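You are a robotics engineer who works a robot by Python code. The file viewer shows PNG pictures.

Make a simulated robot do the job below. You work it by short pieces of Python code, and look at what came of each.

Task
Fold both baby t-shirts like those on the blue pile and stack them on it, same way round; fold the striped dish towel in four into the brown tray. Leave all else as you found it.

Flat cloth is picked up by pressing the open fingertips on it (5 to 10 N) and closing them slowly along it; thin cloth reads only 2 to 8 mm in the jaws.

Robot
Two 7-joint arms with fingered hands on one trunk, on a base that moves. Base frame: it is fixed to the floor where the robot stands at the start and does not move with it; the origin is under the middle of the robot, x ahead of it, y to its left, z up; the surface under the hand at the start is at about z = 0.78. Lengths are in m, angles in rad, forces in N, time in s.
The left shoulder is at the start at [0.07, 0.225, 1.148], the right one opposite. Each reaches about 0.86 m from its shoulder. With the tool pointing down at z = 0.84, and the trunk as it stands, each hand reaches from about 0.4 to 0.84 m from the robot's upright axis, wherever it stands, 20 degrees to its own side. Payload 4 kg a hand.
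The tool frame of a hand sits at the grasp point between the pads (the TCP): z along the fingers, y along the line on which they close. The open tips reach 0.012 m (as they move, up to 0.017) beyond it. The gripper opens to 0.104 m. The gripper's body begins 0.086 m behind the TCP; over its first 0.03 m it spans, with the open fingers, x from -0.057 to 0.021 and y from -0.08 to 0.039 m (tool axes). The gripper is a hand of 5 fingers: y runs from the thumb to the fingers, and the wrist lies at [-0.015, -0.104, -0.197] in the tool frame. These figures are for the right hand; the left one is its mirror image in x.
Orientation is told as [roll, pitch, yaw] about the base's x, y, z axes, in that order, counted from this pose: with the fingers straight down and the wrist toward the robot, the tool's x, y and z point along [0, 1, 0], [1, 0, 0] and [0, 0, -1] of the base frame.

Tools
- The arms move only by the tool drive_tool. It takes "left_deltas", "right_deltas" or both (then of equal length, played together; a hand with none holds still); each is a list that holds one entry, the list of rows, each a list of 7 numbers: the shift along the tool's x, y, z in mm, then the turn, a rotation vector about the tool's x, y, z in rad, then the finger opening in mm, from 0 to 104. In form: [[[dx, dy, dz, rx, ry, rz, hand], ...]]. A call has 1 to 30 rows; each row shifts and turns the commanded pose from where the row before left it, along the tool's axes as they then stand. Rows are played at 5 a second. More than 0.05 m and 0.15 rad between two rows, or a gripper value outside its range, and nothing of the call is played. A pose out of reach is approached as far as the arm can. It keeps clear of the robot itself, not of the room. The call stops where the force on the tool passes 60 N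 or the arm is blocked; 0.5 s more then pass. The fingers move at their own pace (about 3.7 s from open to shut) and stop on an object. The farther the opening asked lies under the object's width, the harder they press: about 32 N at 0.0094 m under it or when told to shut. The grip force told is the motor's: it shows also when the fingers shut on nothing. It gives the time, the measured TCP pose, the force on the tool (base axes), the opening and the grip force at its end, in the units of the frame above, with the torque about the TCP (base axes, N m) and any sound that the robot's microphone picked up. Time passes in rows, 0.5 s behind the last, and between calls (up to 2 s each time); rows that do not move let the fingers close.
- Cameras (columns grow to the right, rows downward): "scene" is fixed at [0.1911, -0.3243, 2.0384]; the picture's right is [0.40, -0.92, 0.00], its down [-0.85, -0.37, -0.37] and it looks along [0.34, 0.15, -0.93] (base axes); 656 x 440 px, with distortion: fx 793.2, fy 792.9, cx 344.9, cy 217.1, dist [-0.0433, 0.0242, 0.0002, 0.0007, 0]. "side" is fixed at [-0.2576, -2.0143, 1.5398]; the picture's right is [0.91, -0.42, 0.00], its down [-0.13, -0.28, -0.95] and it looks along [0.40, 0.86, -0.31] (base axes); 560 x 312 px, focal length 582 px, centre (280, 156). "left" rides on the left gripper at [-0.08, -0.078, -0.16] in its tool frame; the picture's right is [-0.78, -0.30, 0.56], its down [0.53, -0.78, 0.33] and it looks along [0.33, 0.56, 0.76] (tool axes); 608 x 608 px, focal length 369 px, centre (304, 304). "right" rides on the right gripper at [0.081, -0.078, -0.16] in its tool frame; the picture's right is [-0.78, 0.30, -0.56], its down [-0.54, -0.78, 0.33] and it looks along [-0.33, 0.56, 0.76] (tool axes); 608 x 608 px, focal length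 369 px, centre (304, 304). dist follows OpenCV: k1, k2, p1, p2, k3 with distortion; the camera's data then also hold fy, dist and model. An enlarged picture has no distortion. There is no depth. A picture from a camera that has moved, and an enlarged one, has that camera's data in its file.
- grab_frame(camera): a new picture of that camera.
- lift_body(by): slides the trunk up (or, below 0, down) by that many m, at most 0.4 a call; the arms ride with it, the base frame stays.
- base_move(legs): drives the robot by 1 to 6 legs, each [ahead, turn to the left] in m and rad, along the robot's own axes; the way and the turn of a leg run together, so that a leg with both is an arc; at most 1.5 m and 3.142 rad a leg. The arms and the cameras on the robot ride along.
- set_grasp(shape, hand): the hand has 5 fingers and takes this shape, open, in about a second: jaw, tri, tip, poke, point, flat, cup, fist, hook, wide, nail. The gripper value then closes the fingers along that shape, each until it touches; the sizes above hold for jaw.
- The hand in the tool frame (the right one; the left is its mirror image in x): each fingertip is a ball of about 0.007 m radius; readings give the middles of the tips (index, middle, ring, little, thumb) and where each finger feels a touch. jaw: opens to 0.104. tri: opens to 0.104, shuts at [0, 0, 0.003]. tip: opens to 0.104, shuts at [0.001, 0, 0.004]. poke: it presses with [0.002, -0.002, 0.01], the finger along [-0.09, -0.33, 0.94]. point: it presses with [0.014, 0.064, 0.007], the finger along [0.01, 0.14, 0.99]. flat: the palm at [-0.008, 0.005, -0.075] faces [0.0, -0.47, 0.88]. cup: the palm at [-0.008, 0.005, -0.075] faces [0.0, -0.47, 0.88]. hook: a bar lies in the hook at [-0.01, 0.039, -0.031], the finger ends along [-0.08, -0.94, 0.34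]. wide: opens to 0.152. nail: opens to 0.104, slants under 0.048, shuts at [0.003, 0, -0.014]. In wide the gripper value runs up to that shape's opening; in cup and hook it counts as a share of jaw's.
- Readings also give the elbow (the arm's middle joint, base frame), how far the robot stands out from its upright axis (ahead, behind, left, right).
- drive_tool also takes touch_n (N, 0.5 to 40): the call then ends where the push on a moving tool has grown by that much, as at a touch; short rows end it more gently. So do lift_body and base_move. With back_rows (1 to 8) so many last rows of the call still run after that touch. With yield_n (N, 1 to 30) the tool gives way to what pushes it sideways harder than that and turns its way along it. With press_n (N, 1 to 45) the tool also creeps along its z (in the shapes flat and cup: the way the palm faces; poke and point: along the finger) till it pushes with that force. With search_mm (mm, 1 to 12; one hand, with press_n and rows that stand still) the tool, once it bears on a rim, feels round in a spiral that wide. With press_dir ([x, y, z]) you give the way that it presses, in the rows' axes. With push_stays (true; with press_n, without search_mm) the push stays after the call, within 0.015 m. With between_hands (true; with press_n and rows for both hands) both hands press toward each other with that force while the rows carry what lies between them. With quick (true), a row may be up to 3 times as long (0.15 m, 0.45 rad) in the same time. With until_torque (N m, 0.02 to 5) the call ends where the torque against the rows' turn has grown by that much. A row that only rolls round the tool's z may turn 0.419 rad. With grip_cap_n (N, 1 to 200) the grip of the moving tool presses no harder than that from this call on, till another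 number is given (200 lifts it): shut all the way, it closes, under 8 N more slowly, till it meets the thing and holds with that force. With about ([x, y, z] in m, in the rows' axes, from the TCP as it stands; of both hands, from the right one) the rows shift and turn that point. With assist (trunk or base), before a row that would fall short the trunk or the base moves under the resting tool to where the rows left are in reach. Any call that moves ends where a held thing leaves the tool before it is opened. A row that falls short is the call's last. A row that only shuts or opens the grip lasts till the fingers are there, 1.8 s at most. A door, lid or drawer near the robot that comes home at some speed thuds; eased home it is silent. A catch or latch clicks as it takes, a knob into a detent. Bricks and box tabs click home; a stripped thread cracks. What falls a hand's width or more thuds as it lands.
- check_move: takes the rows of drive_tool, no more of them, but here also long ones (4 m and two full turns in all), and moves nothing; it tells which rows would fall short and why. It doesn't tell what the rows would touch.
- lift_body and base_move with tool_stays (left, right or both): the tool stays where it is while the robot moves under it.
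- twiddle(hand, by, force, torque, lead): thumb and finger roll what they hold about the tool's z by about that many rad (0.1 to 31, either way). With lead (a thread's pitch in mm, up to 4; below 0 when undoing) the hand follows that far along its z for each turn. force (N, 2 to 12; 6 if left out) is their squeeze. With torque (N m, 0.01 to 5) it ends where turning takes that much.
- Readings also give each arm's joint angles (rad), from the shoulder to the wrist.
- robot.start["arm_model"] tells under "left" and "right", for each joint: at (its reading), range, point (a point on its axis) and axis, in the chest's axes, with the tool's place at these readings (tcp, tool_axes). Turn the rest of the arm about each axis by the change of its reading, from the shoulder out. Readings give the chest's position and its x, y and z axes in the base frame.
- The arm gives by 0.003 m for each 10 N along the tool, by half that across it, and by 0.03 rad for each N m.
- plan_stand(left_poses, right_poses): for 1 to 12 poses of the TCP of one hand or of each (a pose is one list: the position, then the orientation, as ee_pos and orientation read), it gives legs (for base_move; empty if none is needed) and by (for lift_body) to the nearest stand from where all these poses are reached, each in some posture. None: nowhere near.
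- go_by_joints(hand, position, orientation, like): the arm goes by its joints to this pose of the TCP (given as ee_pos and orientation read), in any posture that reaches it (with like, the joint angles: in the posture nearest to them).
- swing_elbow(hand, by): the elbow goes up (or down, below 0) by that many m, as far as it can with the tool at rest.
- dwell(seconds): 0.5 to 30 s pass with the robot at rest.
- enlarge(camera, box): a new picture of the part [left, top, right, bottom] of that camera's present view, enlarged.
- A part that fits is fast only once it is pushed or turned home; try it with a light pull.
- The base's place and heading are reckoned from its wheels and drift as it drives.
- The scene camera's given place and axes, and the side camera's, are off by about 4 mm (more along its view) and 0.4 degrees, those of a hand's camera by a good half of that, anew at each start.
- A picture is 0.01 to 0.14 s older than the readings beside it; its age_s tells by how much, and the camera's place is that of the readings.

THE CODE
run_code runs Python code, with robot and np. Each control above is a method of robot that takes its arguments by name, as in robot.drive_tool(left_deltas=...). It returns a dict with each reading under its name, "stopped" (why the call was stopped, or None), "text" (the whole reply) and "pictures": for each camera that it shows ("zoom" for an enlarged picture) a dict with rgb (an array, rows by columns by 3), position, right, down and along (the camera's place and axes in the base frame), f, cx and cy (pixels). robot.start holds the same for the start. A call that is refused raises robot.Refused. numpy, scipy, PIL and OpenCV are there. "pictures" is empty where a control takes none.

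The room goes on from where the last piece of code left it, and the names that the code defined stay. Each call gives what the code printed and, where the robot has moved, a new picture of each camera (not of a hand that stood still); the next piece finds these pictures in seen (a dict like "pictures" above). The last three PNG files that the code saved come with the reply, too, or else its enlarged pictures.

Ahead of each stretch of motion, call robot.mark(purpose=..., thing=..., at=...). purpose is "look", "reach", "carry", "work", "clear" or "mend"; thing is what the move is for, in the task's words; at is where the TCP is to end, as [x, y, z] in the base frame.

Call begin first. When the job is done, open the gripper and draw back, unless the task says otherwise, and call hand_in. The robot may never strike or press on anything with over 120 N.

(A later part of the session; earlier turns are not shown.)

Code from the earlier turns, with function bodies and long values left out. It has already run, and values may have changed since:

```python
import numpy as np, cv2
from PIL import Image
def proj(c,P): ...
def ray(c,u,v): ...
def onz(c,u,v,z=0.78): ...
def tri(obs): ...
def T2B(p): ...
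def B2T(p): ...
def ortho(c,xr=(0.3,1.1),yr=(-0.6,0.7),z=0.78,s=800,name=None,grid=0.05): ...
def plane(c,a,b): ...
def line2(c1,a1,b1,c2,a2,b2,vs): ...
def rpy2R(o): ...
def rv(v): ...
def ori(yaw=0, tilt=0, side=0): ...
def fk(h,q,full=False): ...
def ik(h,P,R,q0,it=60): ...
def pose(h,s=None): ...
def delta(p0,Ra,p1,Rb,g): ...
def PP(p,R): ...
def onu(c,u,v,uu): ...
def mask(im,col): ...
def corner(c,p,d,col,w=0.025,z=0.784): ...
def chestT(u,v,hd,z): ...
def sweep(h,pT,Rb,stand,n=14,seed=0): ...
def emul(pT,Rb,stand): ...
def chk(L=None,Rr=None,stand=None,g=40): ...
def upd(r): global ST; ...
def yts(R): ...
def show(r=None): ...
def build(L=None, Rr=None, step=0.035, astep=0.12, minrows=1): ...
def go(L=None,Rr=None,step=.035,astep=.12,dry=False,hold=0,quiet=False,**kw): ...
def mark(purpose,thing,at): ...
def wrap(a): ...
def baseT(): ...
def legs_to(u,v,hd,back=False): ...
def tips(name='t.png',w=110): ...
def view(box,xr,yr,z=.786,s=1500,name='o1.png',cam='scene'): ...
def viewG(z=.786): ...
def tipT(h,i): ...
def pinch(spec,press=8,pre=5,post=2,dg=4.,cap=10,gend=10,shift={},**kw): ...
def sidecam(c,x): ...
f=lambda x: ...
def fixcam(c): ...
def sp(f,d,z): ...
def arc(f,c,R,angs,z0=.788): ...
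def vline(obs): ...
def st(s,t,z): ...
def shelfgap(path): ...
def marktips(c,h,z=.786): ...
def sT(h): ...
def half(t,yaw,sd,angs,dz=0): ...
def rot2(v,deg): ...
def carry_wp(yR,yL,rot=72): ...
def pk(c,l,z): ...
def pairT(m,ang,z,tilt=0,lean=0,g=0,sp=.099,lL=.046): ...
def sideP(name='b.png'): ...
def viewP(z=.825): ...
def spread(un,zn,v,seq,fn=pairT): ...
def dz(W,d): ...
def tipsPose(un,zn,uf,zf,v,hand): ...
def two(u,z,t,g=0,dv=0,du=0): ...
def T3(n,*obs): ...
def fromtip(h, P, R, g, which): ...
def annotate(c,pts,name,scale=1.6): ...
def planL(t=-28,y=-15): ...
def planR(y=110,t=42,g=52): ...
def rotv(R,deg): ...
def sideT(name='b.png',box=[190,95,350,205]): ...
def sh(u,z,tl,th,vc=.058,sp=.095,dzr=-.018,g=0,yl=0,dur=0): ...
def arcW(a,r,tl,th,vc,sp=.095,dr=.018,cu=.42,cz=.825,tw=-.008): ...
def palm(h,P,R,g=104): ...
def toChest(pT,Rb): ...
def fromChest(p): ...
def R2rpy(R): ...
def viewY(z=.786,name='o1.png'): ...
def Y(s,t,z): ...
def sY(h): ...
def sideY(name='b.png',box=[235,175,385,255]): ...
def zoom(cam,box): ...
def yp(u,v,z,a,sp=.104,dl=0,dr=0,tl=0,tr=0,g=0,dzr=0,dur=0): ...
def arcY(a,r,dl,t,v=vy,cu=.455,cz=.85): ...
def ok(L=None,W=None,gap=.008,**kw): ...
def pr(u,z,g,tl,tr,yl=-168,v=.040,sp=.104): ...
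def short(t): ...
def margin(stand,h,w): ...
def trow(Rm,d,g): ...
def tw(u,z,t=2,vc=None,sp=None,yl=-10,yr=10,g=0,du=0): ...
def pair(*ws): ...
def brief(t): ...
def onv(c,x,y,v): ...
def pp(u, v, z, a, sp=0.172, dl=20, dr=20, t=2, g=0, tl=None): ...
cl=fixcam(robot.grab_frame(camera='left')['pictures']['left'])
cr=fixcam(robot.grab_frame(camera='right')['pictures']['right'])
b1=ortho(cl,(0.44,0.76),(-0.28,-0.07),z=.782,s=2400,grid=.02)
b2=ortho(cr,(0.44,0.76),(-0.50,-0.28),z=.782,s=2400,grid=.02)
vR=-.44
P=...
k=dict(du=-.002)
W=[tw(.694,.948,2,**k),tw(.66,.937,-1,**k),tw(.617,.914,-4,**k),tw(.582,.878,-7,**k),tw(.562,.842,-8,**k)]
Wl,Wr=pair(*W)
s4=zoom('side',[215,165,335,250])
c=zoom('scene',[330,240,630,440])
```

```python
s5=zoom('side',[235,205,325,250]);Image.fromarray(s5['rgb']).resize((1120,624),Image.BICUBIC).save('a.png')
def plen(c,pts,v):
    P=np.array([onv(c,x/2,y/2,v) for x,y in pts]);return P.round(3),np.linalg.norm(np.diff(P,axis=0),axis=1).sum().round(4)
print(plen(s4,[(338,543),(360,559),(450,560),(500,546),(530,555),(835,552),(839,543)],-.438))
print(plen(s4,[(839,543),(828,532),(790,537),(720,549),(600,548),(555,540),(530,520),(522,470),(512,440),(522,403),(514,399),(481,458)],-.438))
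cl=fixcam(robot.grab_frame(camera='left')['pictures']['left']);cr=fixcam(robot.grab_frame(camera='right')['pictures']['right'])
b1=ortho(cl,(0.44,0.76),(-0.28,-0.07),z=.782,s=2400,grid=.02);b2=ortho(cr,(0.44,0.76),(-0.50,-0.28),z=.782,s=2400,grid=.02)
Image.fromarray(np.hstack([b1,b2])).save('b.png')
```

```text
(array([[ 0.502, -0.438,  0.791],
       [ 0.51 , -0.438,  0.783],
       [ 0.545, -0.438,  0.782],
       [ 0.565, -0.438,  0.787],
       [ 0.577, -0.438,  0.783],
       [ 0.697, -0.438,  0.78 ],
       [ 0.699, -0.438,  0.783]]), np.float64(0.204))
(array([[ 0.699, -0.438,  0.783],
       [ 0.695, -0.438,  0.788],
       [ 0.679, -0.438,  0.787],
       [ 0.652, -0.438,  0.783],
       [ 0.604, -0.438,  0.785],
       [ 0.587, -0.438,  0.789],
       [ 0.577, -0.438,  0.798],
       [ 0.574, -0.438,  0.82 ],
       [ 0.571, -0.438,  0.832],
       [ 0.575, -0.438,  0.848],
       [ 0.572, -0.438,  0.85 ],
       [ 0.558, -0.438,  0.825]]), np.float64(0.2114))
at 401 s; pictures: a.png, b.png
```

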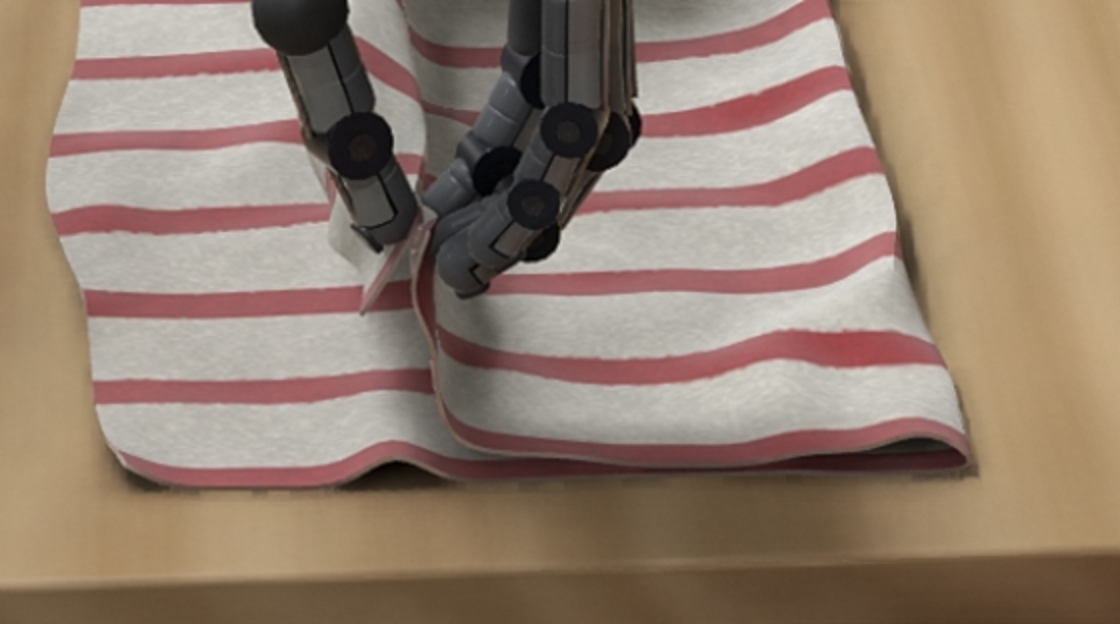

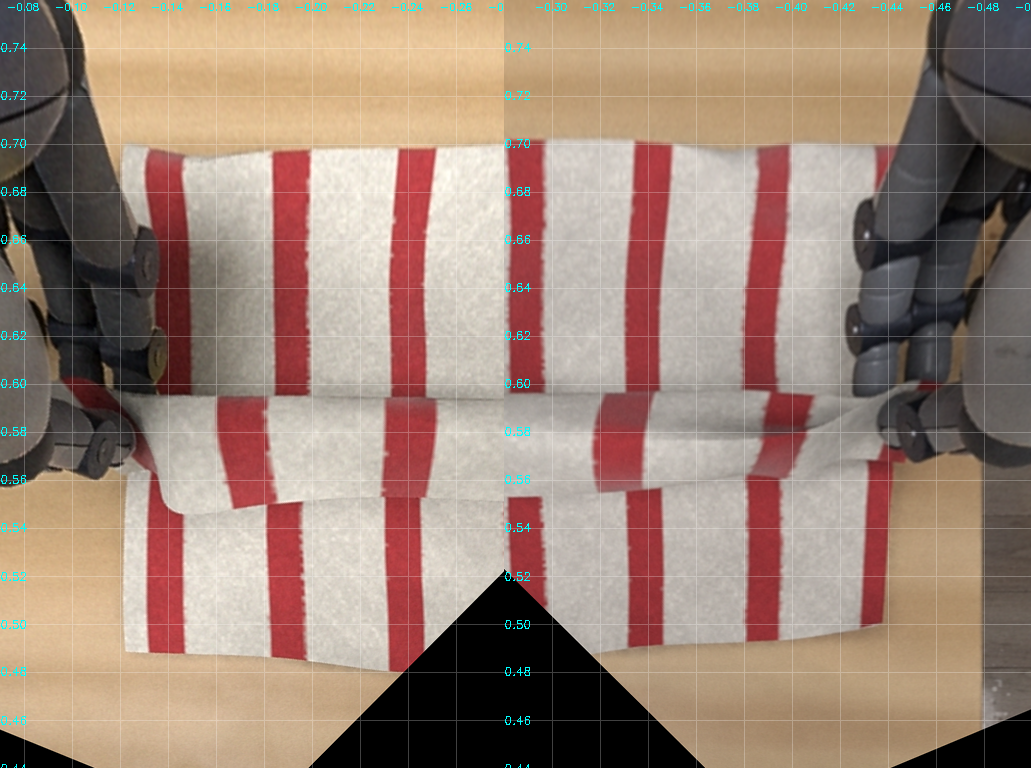

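```python
SP=.280;k=dict(du=-.003)
W=[tw(.545,.832,-16,**k),tw(.533,.818,-25,**k),tw(.535,.803,-25,**k)]
Wl,Wr=pair(*W)
ok(Wl,Wr,step=.012,astep=.08)
r=go(Wl,Wr,step=.012,astep=.08)
print([tipT('right',i).round(4) for i in(0,1,2,3,4)])
s5=zoom('side',[230,195,330,250]);Image.fromarray(s5['rgb']).resize((1120,624),Image.BICUBIC).save('a.png')
```

```text
6 rows {'left': 0.19, 'right': 0.184} every row is in reach
t 402.8 stopped: None
  left [ 0.5322 -0.1398  0.8035] [-10.3 -25.    0. ] F [-2.5 -2.   2.3] grip 0.0083 11.8 elb [0.5  0.17 1.13] q [ 1.23  0.62 -1.83  1.96  0.9  -1.24  1.45]
  right [ 0.5383 -0.4201  0.8035] [  9.9 -24.9   0.1] F [-1.  -0.6  2.3] grip 0.0116 12.0 elb [ 0.34 -0.67  1.1 ] q [ 1.03  0.82 -1.52  1.86  0.96 -1.2   0.83]
  base [ 0.129 -0.187] -0.127 chest z 1.2262
[array([ 0.5455, -0.4127,  0.7974]), array([ 0.5489, -0.4291,  0.7968]), array([ 0.5506, -0.4462,  0.8004]), array([ 0.5593, -0.4589,  0.8103]), array([ 0.5338, -0.42  ,  0.8049])]
at 403 s; pictures: scene, right, left, side, a.png
```

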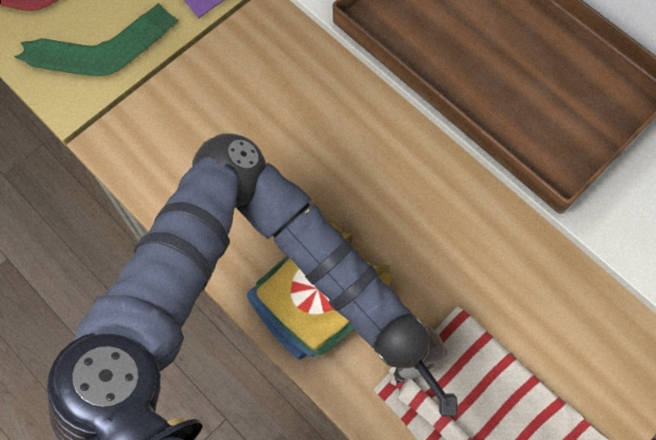

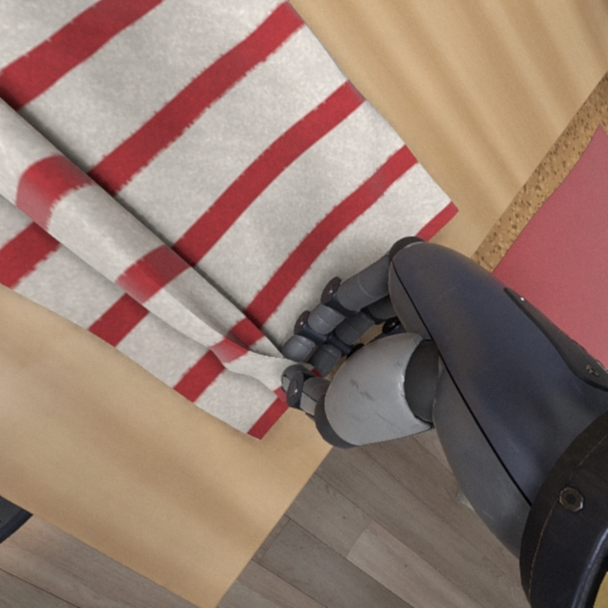

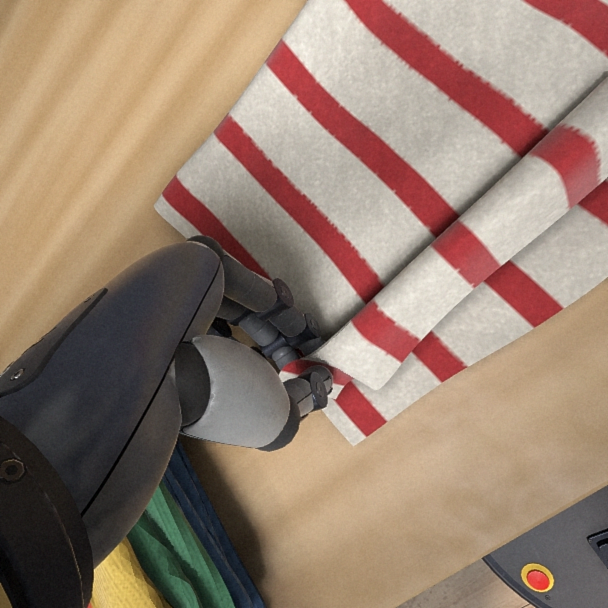

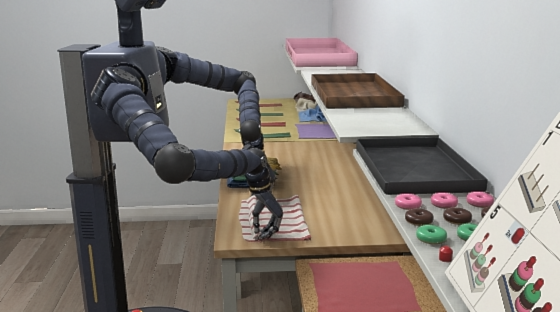

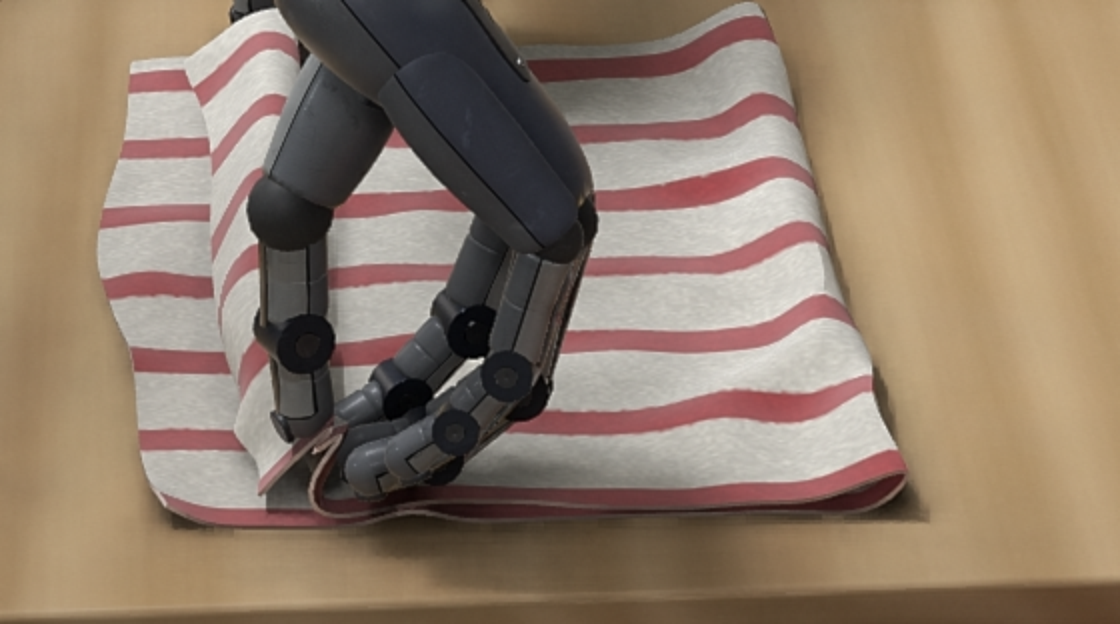

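```python
Wl=[];Wr=[]
fl=B2T(pose('left')[0]+pose('left')[1]@np.array([0,.009,.0035]));fr=B2T(pose('right')[0]+pose('right')[1]@np.array([0,.009,.0035]))
print(fl,fr)
for i in range(1,10):
    g=4+i*5.2;t=-25+25*min(1,i/8)
    Wl.append(fromtip('left',fl+[0,0,.001],ori(-10+4*i/9,t),g,1));Wr.append(fromtip('right',fr+[0,0,.001],ori(10-4*i/9,t),g,1))
ok(Wl,Wr,step=.02,astep=.1)
r=go(Wl,Wr,step=.02,astep=.1)
print([tipT('right',i).round(4) for i in(0,1,4)],[tipT('left',i).round(4) for i in(0,1,4)])
s5=zoom('side',[230,195,330,250]);Image.fromarray(s5['rgb']).resize((1120,624),Image.BICUBIC).save('a.png')
```

```text
[ 0.53874283 -0.14099114  0.79652658] [ 0.54489482 -0.41895409  0.79653327]
9 rows {'left': 0.205, 'right': 0.199} every row is in reach
t 405.3 stopped: None
  left [ 0.5061 -0.1376  0.8012] [-5.9  0.1  0.1] F [-0.3 -0.   0.6] grip 0.0488 0.0 elb [0.49 0.17 1.09] q [ 1.09  0.62 -1.97  2.22  0.19 -1.51  1.9 ]
  right [ 0.5128 -0.4228  0.8009] [ 6.2 -0.2  0. ] F [0.1 1.  2.2] grip 0.0488 0.1 elb [ 0.26 -0.71  1.09] q [ 0.79  1.03 -1.52  2.17  0.24 -1.02  1.26]
  base [ 0.129 -0.187] -0.127 chest z 1.2246
[array([ 0.544 , -0.4133,  0.7969]), array([ 0.5459, -0.4312,  0.7965]), array([ 0.4797, -0.4265,  0.7977])] [array([ 0.5376, -0.147 ,  0.7967]), array([ 0.5388, -0.1299,  0.7977]), array([ 0.4726, -0.1344,  0.7982])]
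at 405 s; pictures: scene, right, left, side, a.png
```

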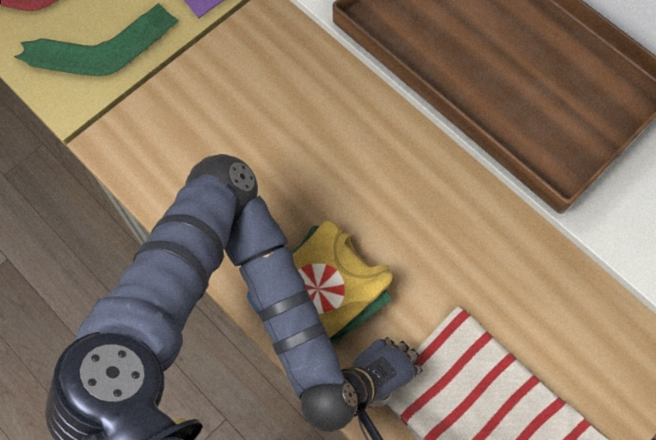

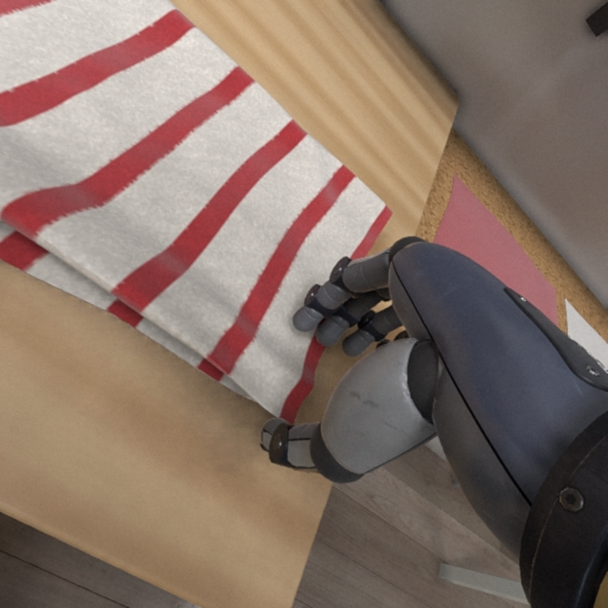

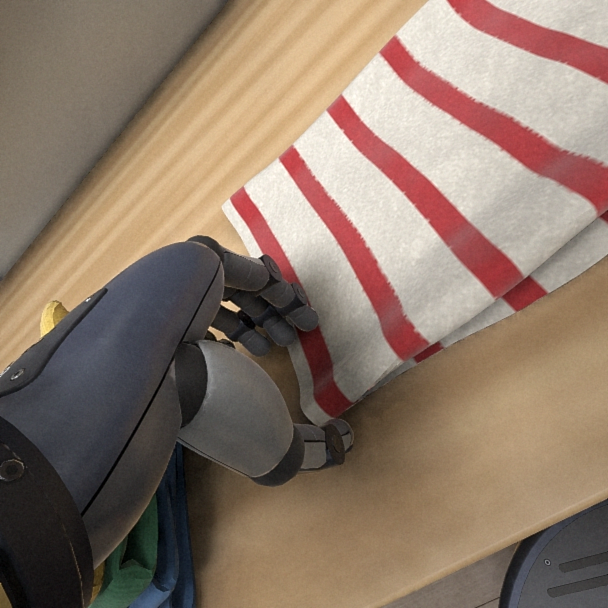

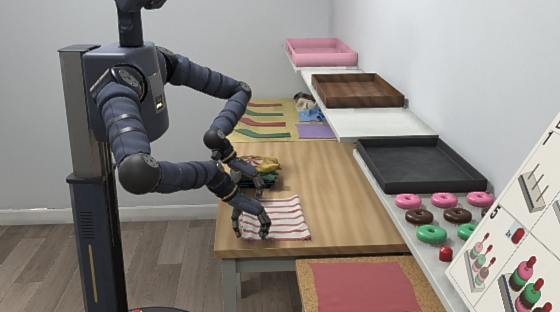

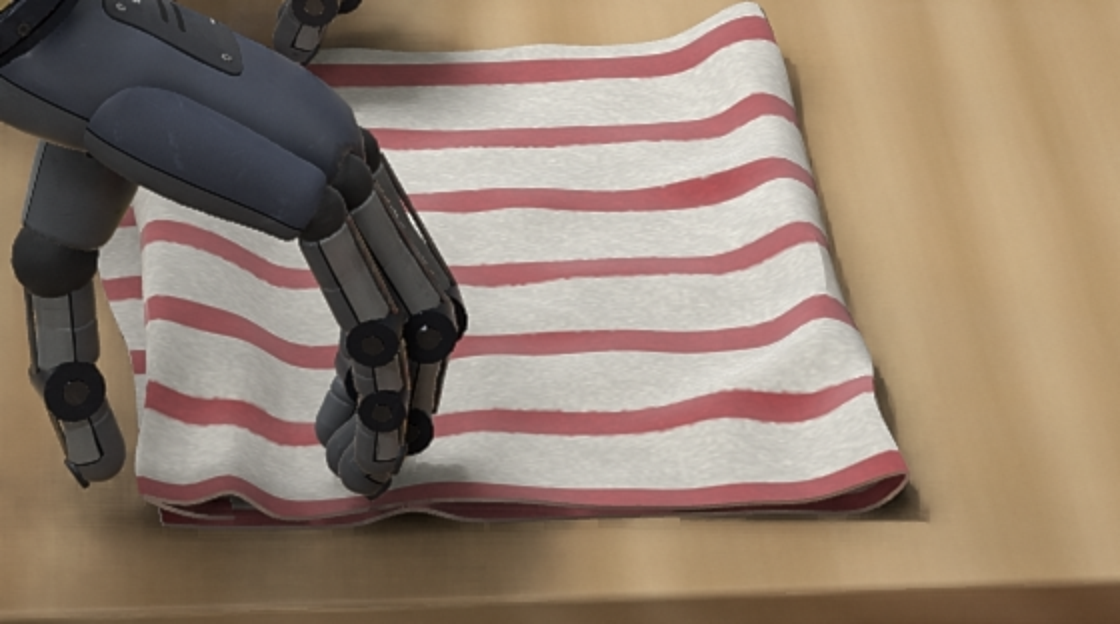

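```python
cl=zoom('left',[290,160,608,478]);cr=zoom('right',[0,160,318,478])
Image.fromarray(np.hstack([cl['rgb'],cr['rgb']])).resize((1600,800),Image.BICUBIC).save('t.png')
s6=zoom('side',[215,195,290,250]);Image.fromarray(s6['rgb']).resize((1120,624),Image.BICUBIC).save('a.png')
cl=fixcam(robot.grab_frame(camera='left')['pictures']['left']);cr=fixcam(robot.grab_frame(camera='right')['pictures']['right'])
b1=ortho(cl,(0.44,0.74),(-0.29,-0.09),z=.785,s=3000,grid=.02);b2=ortho(cr,(0.44,0.74),(-0.47,-0.27),z=.785,s=3000,grid=.02)
Image.fromarray(np.hstack([b1,b2])).save('b.png')
```

```text
at 405 s; pictures: t.png, a.png, b.png
```

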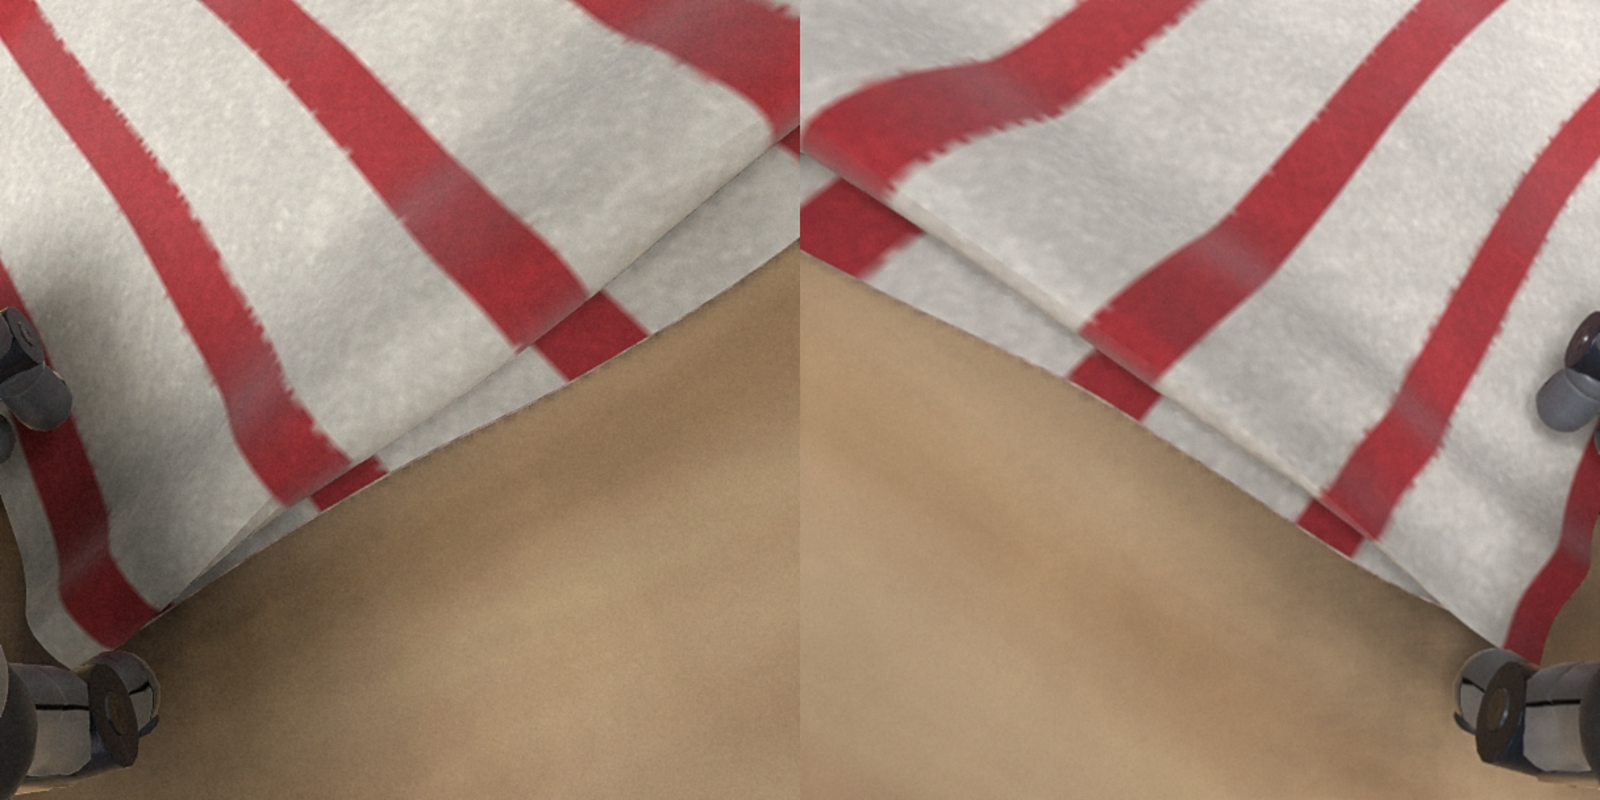

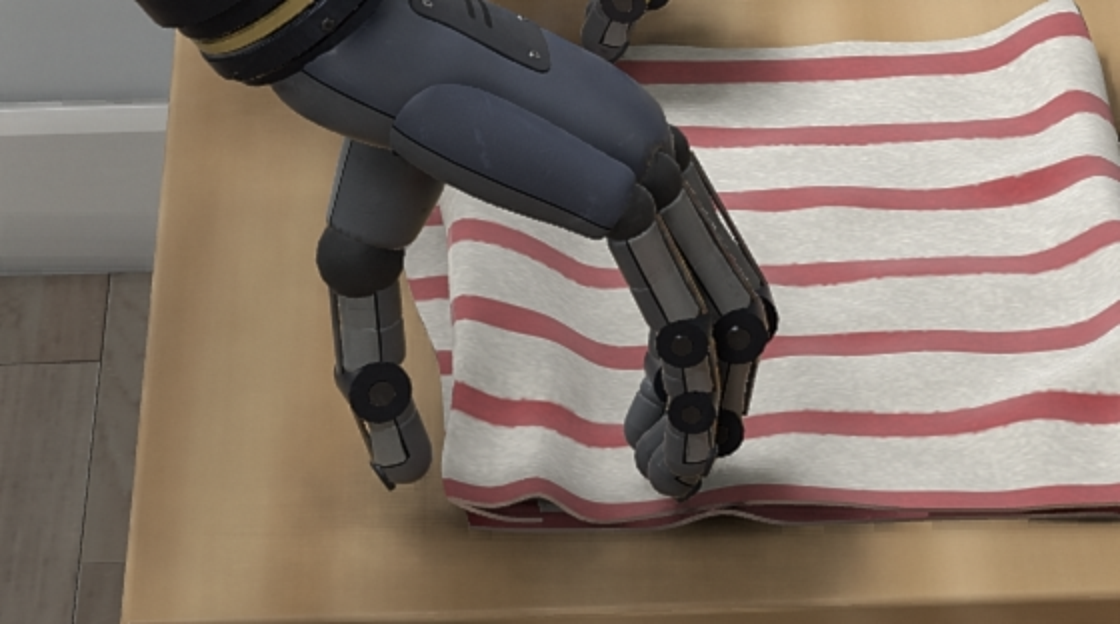

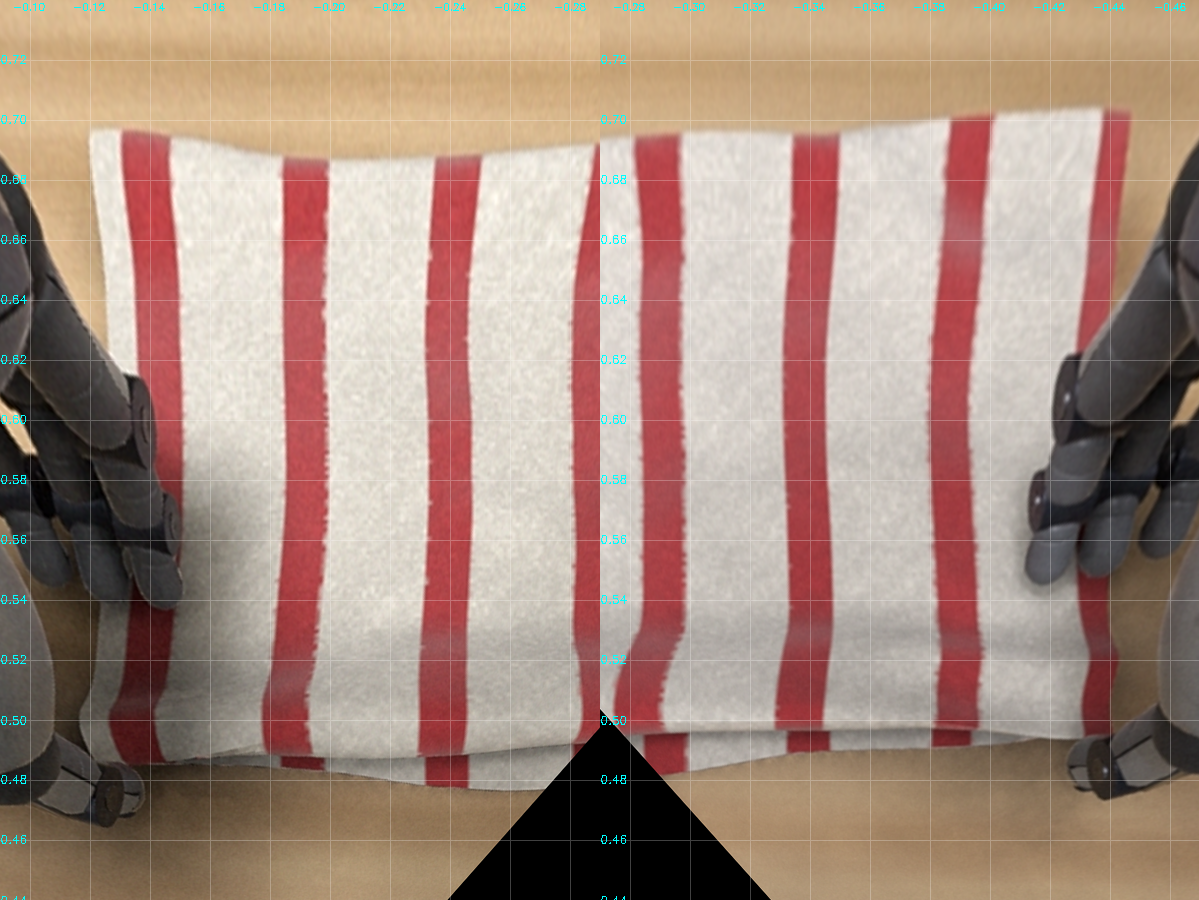

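```python
def pq(u,v,z,a,sp=.149,dl=18,dr=22,t=2,g=0,sl=0,sr=5):
    l=rot2([0,sp/2],a)
    return ([u+l[0],v+l[1],z],ori(a-dl,t,-sl),g),([u-l[0],v-l[1],z],ori(a+dr,t,sr),g)
C=(.5935,-.281)
W=[pq(.515,-.28,.825,-3,sp=.28,dl=8,dr=6,g=54,sr=0),pq(.555,-.28,.835,-40,sp=.23,dl=12,dr=12,g=54,sr=2),pq(.585,-.281,.825,-76,sp=.175,dl=17,dr=20,g=54,sr=4),pq(*C,.812,-90,g=54)]
Wl,Wr=pair(*W)
go(Wl,Wr,step=.025,astep=.11,dry=True)
W2=W+[pq(*C,.79,-90),pq(C[0]-.012,C[1],.87,-88),pq(.575,-.275,.97,-70),pq(.575,-.26,1.05,-38),pq(.58,-.25,1.13,-7,t=10)]
print(brief(chk(*pair(*W2))),shelfgap(build(*pair(*W2))[1]))
for st in[(.266,-.159,.2,1.40),(.24,-.165,.22,1.40),(.266,-.159,.2,1.34)]:
    Wt=[pq(.70,-.08,1.33,12,t=15),pq(.85,.0,1.33,5,t=30),pq(.98,.03,1.29,0,t=40),pq(.97,.03,1.255,0,t=40),pq(.90,.03,1.19,0,t=35),pq(.85,.03,1.135,0,t=20),pq(.80,.03,1.22,0,t=20),pq(.65,.0,1.25,8,t=20,sp=.3)]
    print(st,brief(chk(*pair(*Wt),stand=st)))
```

```text
19 rows; shelf gap {'left': 0.042, 'right': 0.199}
every row is in reach
OK {'left': 0.011, 'right': 0.13}
(0.266, -0.159, 0.2, 1.4) left hand would fall short: row 8 (row 8: joint 4 at its end (1 is at the shoulder); short by 0.029 m and 0.017 rad; the last pose | right hand would fall short: row 8 (row 8: joint 4 at its end (1 is at the shoulder); short by 0.043 m and 0.035 rad; the last pos
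(0.24, -0.165, 0.22, 1.4) right hand would fall short: row 8 (row 8: joint 4 at its end (1 is at the shoulder); short by 0.022 m and 0.017 rad; the last pos
(0.266, -0.159, 0.2, 1.34) left hand would fall short: row 8 (row 8: joint 4 at its end (1 is at the shoulder); short by 0.02 m and 0.017 rad; the last pose  | right hand would fall short: row 8 (row 8: joint 4 at its end (1 is at the shoulder); short by 0.038 m and 0.035 rad; the last pos
at 405 s; pictures: scene, side
```

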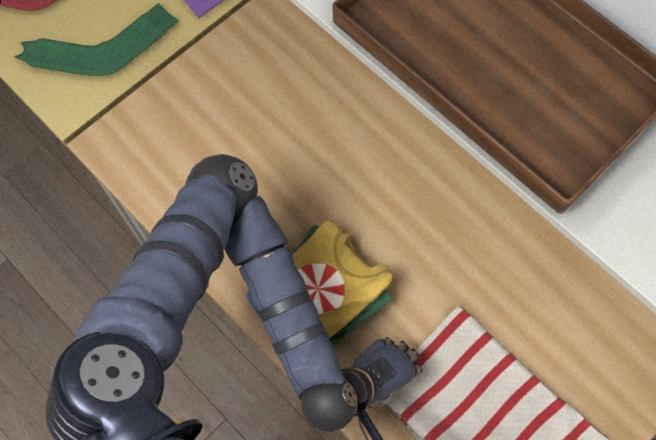

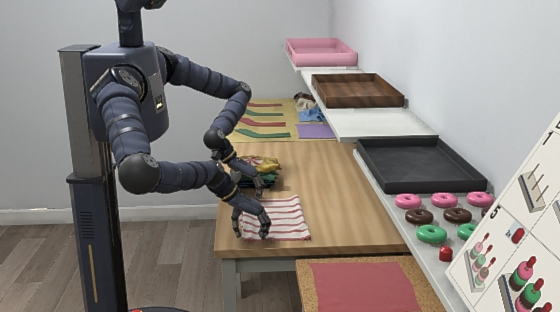

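```python
mark('reach','striped dish towel',[.594,-.281,.80])
W[-1]=pq(*C,.807,-90,g=54)
Wl,Wr=pair(*W)
ok(Wl,Wr,step=.025,astep=.11)
r=go(Wl,Wr,step=.025,astep=.11)
for h in('left','right'):print(h,[tipT(h,i).round(4) for i in(0,1,2,4)])
cl=zoom('left',[200,230,480,510]);cr=zoom('right',[128,230,408,510])
Image.fromarray(np.hstack([marktips(cl,'left',.786),marktips(cr,'right',.786)])).save('t.png')
cl=fixcam(robot.grab_frame(camera='left')['pictures']['left']);cr=fixcam(robot.grab_frame(camera='right')['pictures']['right'])
b1=ortho(cl,(0.44,0.74),(-0.47,-0.17),z=.785,s=2200,grid=.02);b2=ortho(cr,(0.44,0.74),(-0.47,-0.17),z=.785,s=2200,grid=.02)
Image.fromarray(np.hstack([b1,b2])).save('b.png')
```

```text
19 rows {'left': 0.045, 'right': 0.202} every row is in reach
t 409.7 stopped: None
  left [ 0.6681 -0.2802  0.8066] [-1.078e+02  2.100e+00 -1.000e-01] F [-0.7 -0.9  0.1] grip 0.0531 0.1 elb [0.55 0.   1.19] q [ 1.5   0.09 -2.36  1.   -0.18  0.7   1.47]
  right [ 0.5181 -0.2799  0.8078] [-68.2   1.8   5.3] F [-0.1 -2.3  1.1] grip 0.0535 0.1 elb [ 0.44 -0.49  1.06] q [ 1.07  0.18 -1.82  1.81  0.7  -2.01  2.8 ]
  base [ 0.129 -0.187] -0.127 chest z 1.2256
left [array([ 0.6516, -0.3107,  0.8041]), array([ 0.6678, -0.316 ,  0.8034]), array([ 0.683 , -0.3216,  0.8079]), array([ 0.6791, -0.2466,  0.8026])]
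right [array([ 0.5365, -0.3094,  0.8054]), array([ 0.521 , -0.3162,  0.8038]), array([ 0.5055, -0.3216,  0.8074]), array([ 0.5047, -0.2469,  0.8042])]
at 410 s; pictures: scene, right, left, side, t.png, b.png
```

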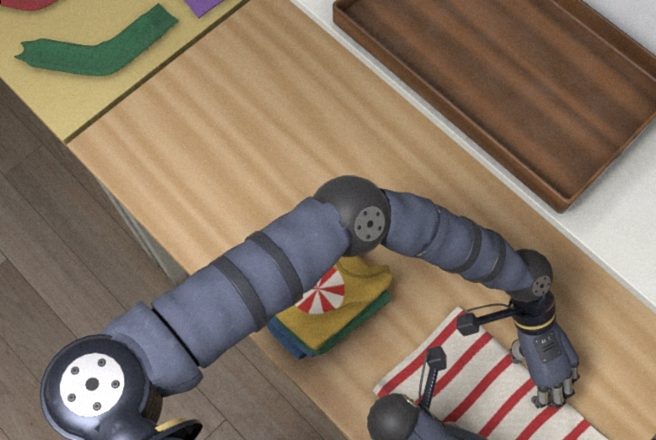

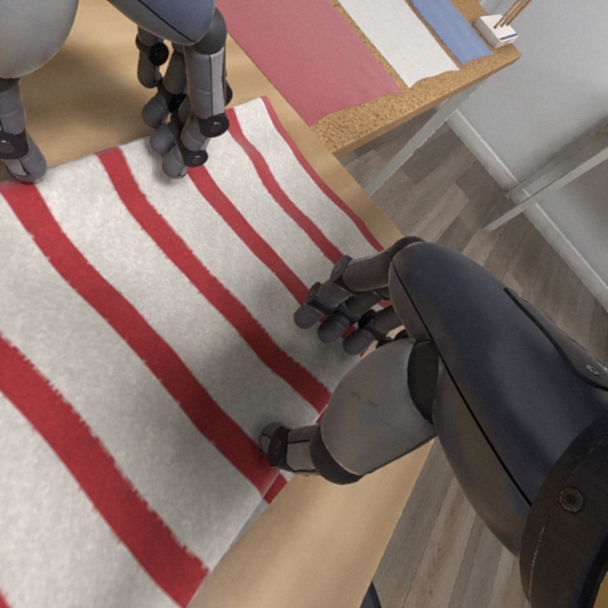

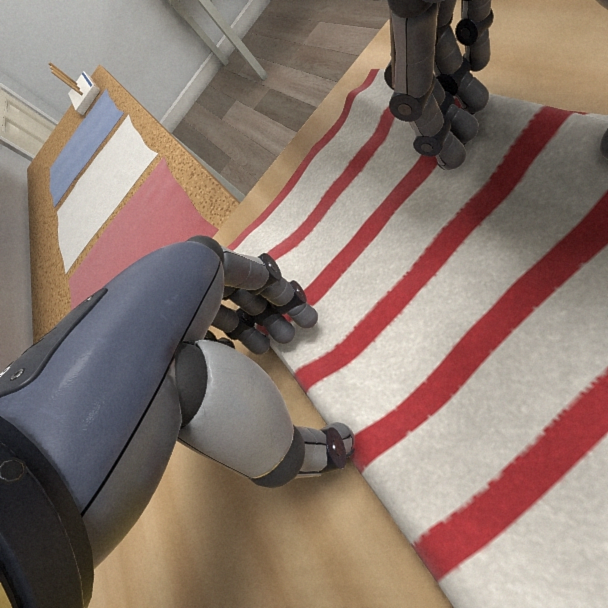

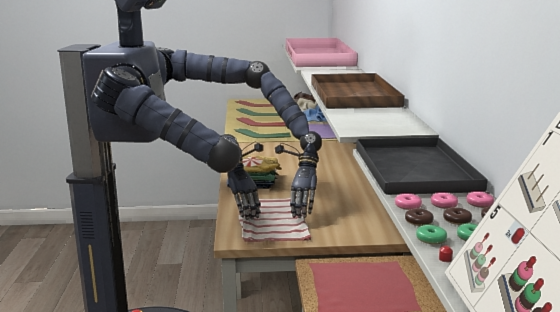

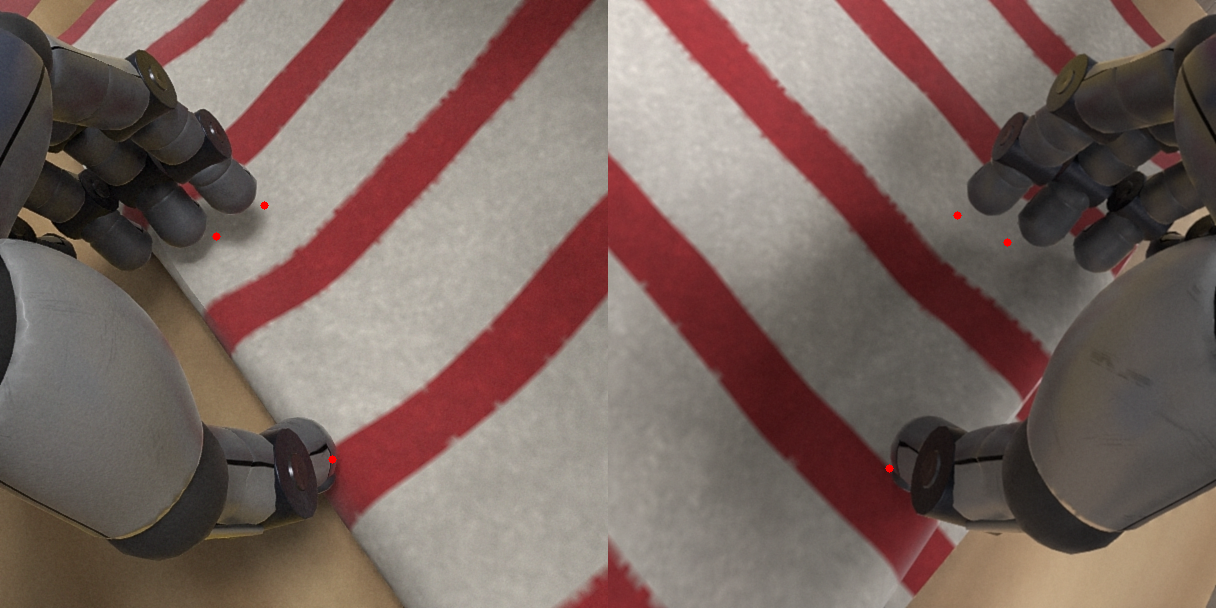

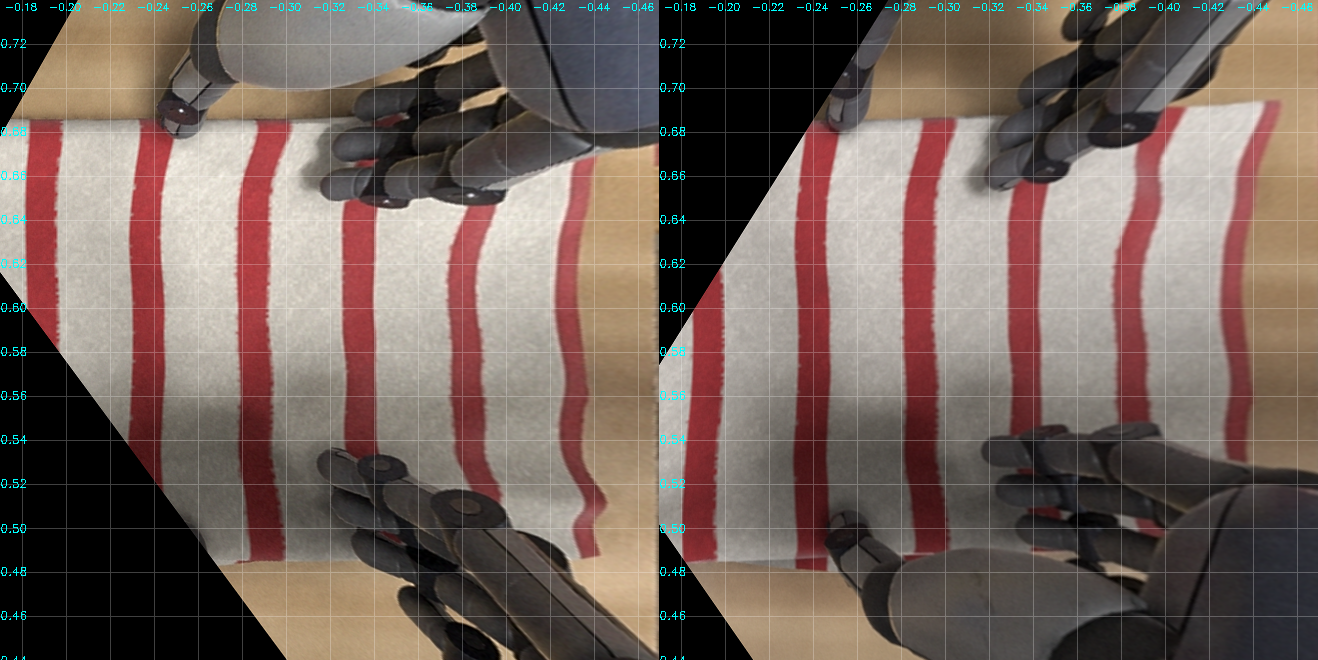

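```python
C=(.589,-.2805)
t=chk(*pair(pq(*C,.80,-90,sp=.148),pq(*C,.788,-90,sp=.148)));print(t);assert 'every row' in t
r=pinch({'left':0,'right':0},press=8,pre=6,cap=12,shift={'left':[-.005,0,-.003],'right':[-.003,0,-.004]})
a,b=tips(w=130)
sideT('a.png',[215,175,335,250])
```

```text
every row is in reach
t 416.4 stopped: None
  left [ 0.6623 -0.2829  0.7912] [-1.077e+02  2.400e+00 -1.000e-01] F [-2.2 -1.2  8.9] grip 0.0142 11.7 elb [ 0.55 -0.    1.18] q [ 1.46  0.08 -2.35  0.97 -0.18  0.7   1.45]
  right [ 0.5178 -0.2811  0.7926] [-68.1   2.2   5.4] F [ 1.8 -2.8  9.9] grip 0.0155 12.1 elb [ 0.44 -0.49  1.06] q [ 1.05  0.17 -1.84  1.77  0.67 -1.98  2.79]
  base [ 0.129 -0.187] -0.127 chest z 1.2257
left [[-0.0057, 0.0122, 0.0033], [0.0108, 0.014, 0.0015], [0.0268, 0.0117, -0.0002], [0.0433, 0.0134, -0.0118], [-0.0025, -0.0024, -0.001]]
right [[0.0057, 0.0109, 0.0031], [-0.0116, 0.016, 0.0027], [-0.0282, 0.0138, -0.0002], [-0.042, 0.0133, -0.0119], [0.0034, -0.005, 0.0003]]
at 416 s; pictures: scene, right, left, side, t.png, a.png
```

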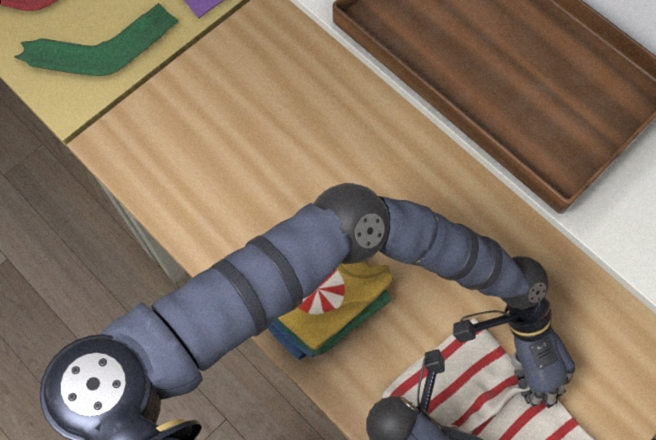

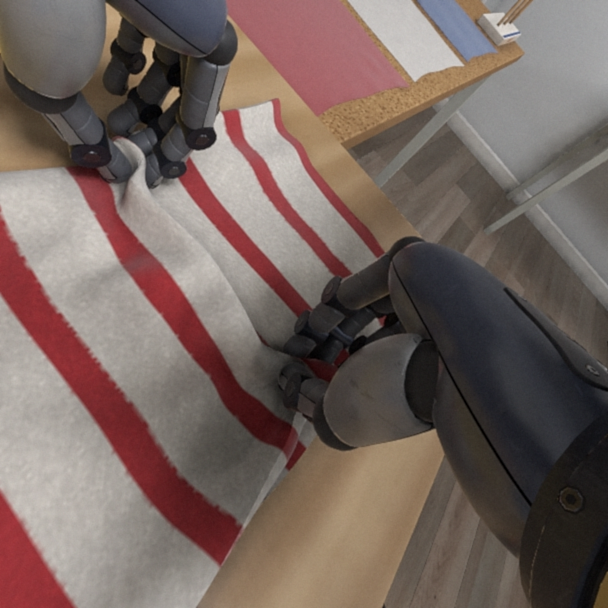

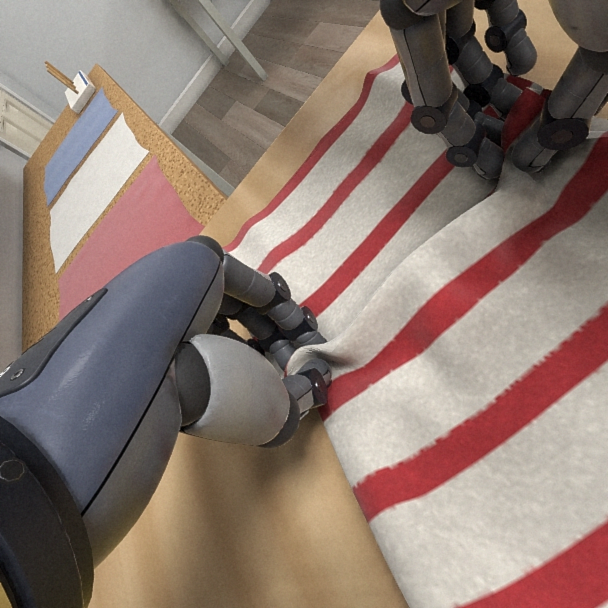

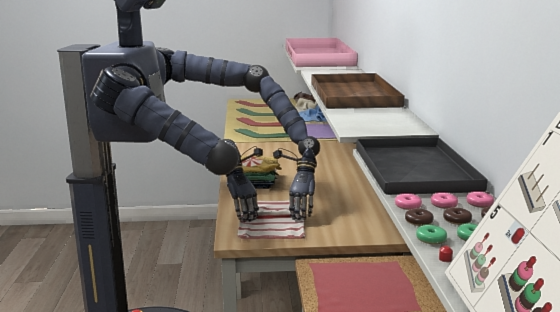

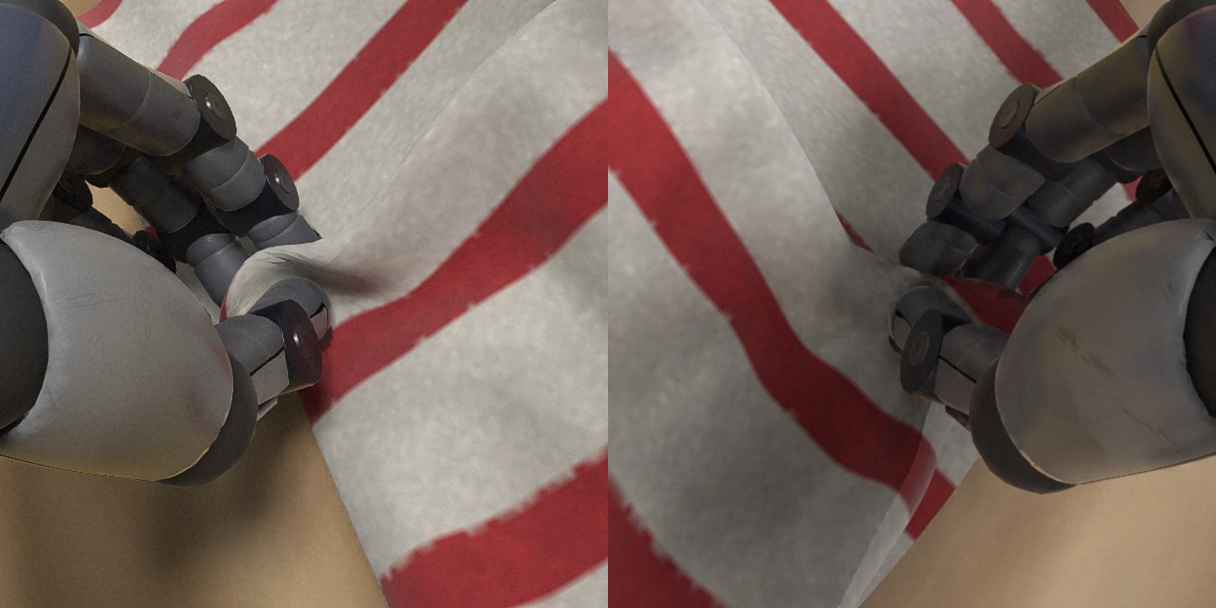

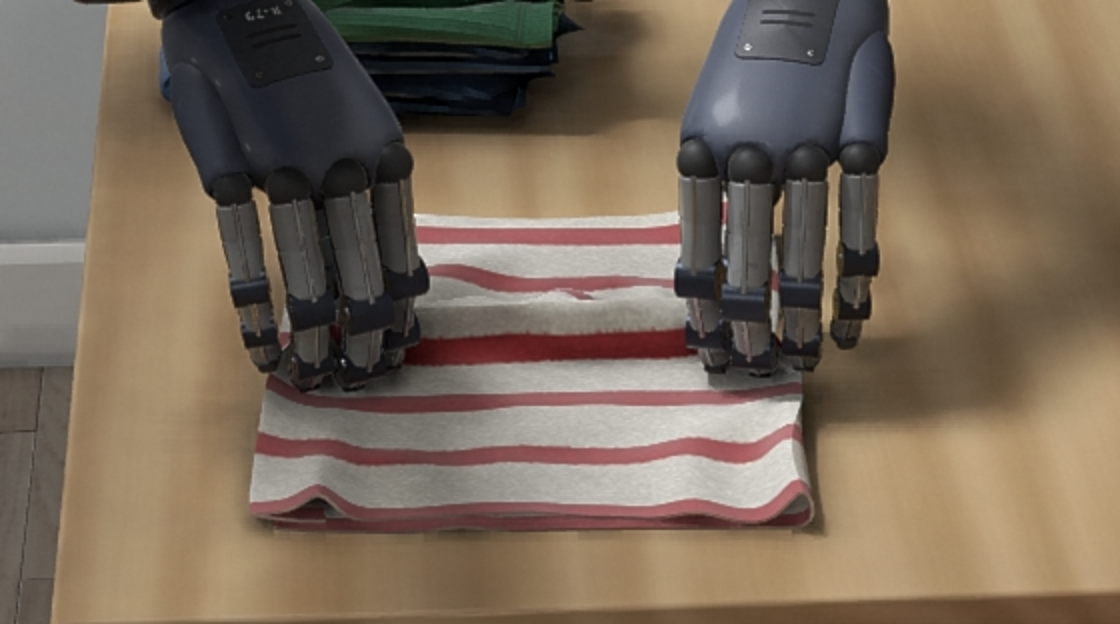

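```python
mark('carry','striped dish towel',[.86,.03,1.13])
W=[pq(.589,-.282,.815,-90,sp=.146),pq(.586,-.281,.85,-89,sp=.148)]
Wl,Wr=pair(*W)
ok(Wl,Wr,step=.014)
r=go(Wl,Wr,step=.014)
a,b=tips(w=150)
sideT('a.png',[215,175,335,250])
```

```text
5 rows {'left': 0.017, 'right': 0.192} every row is in reach
t 417.9 stopped: None
  left [ 0.6605 -0.2777  0.8466] [-1.073e+02  1.900e+00  1.000e-01] F [-3.1  0.3 -0.4] grip 0.0096 12.1 elb [0.55 0.03 1.22] q [ 1.58  0.18 -2.26  1.16 -0.36  0.67  1.64]
  right [ 0.5114 -0.2823  0.8464] [-67.    2.    4.7] F [ 2.8 -0.5  0.2] grip 0.0106 11.5 elb [ 0.47 -0.49  1.11] q [ 1.23  0.17 -1.87  1.92  0.87 -2.01  2.88]
  base [ 0.129 -0.187] -0.127 chest z 1.225
at 418 s; pictures: scene, right, left, side, t.png, a.png
```

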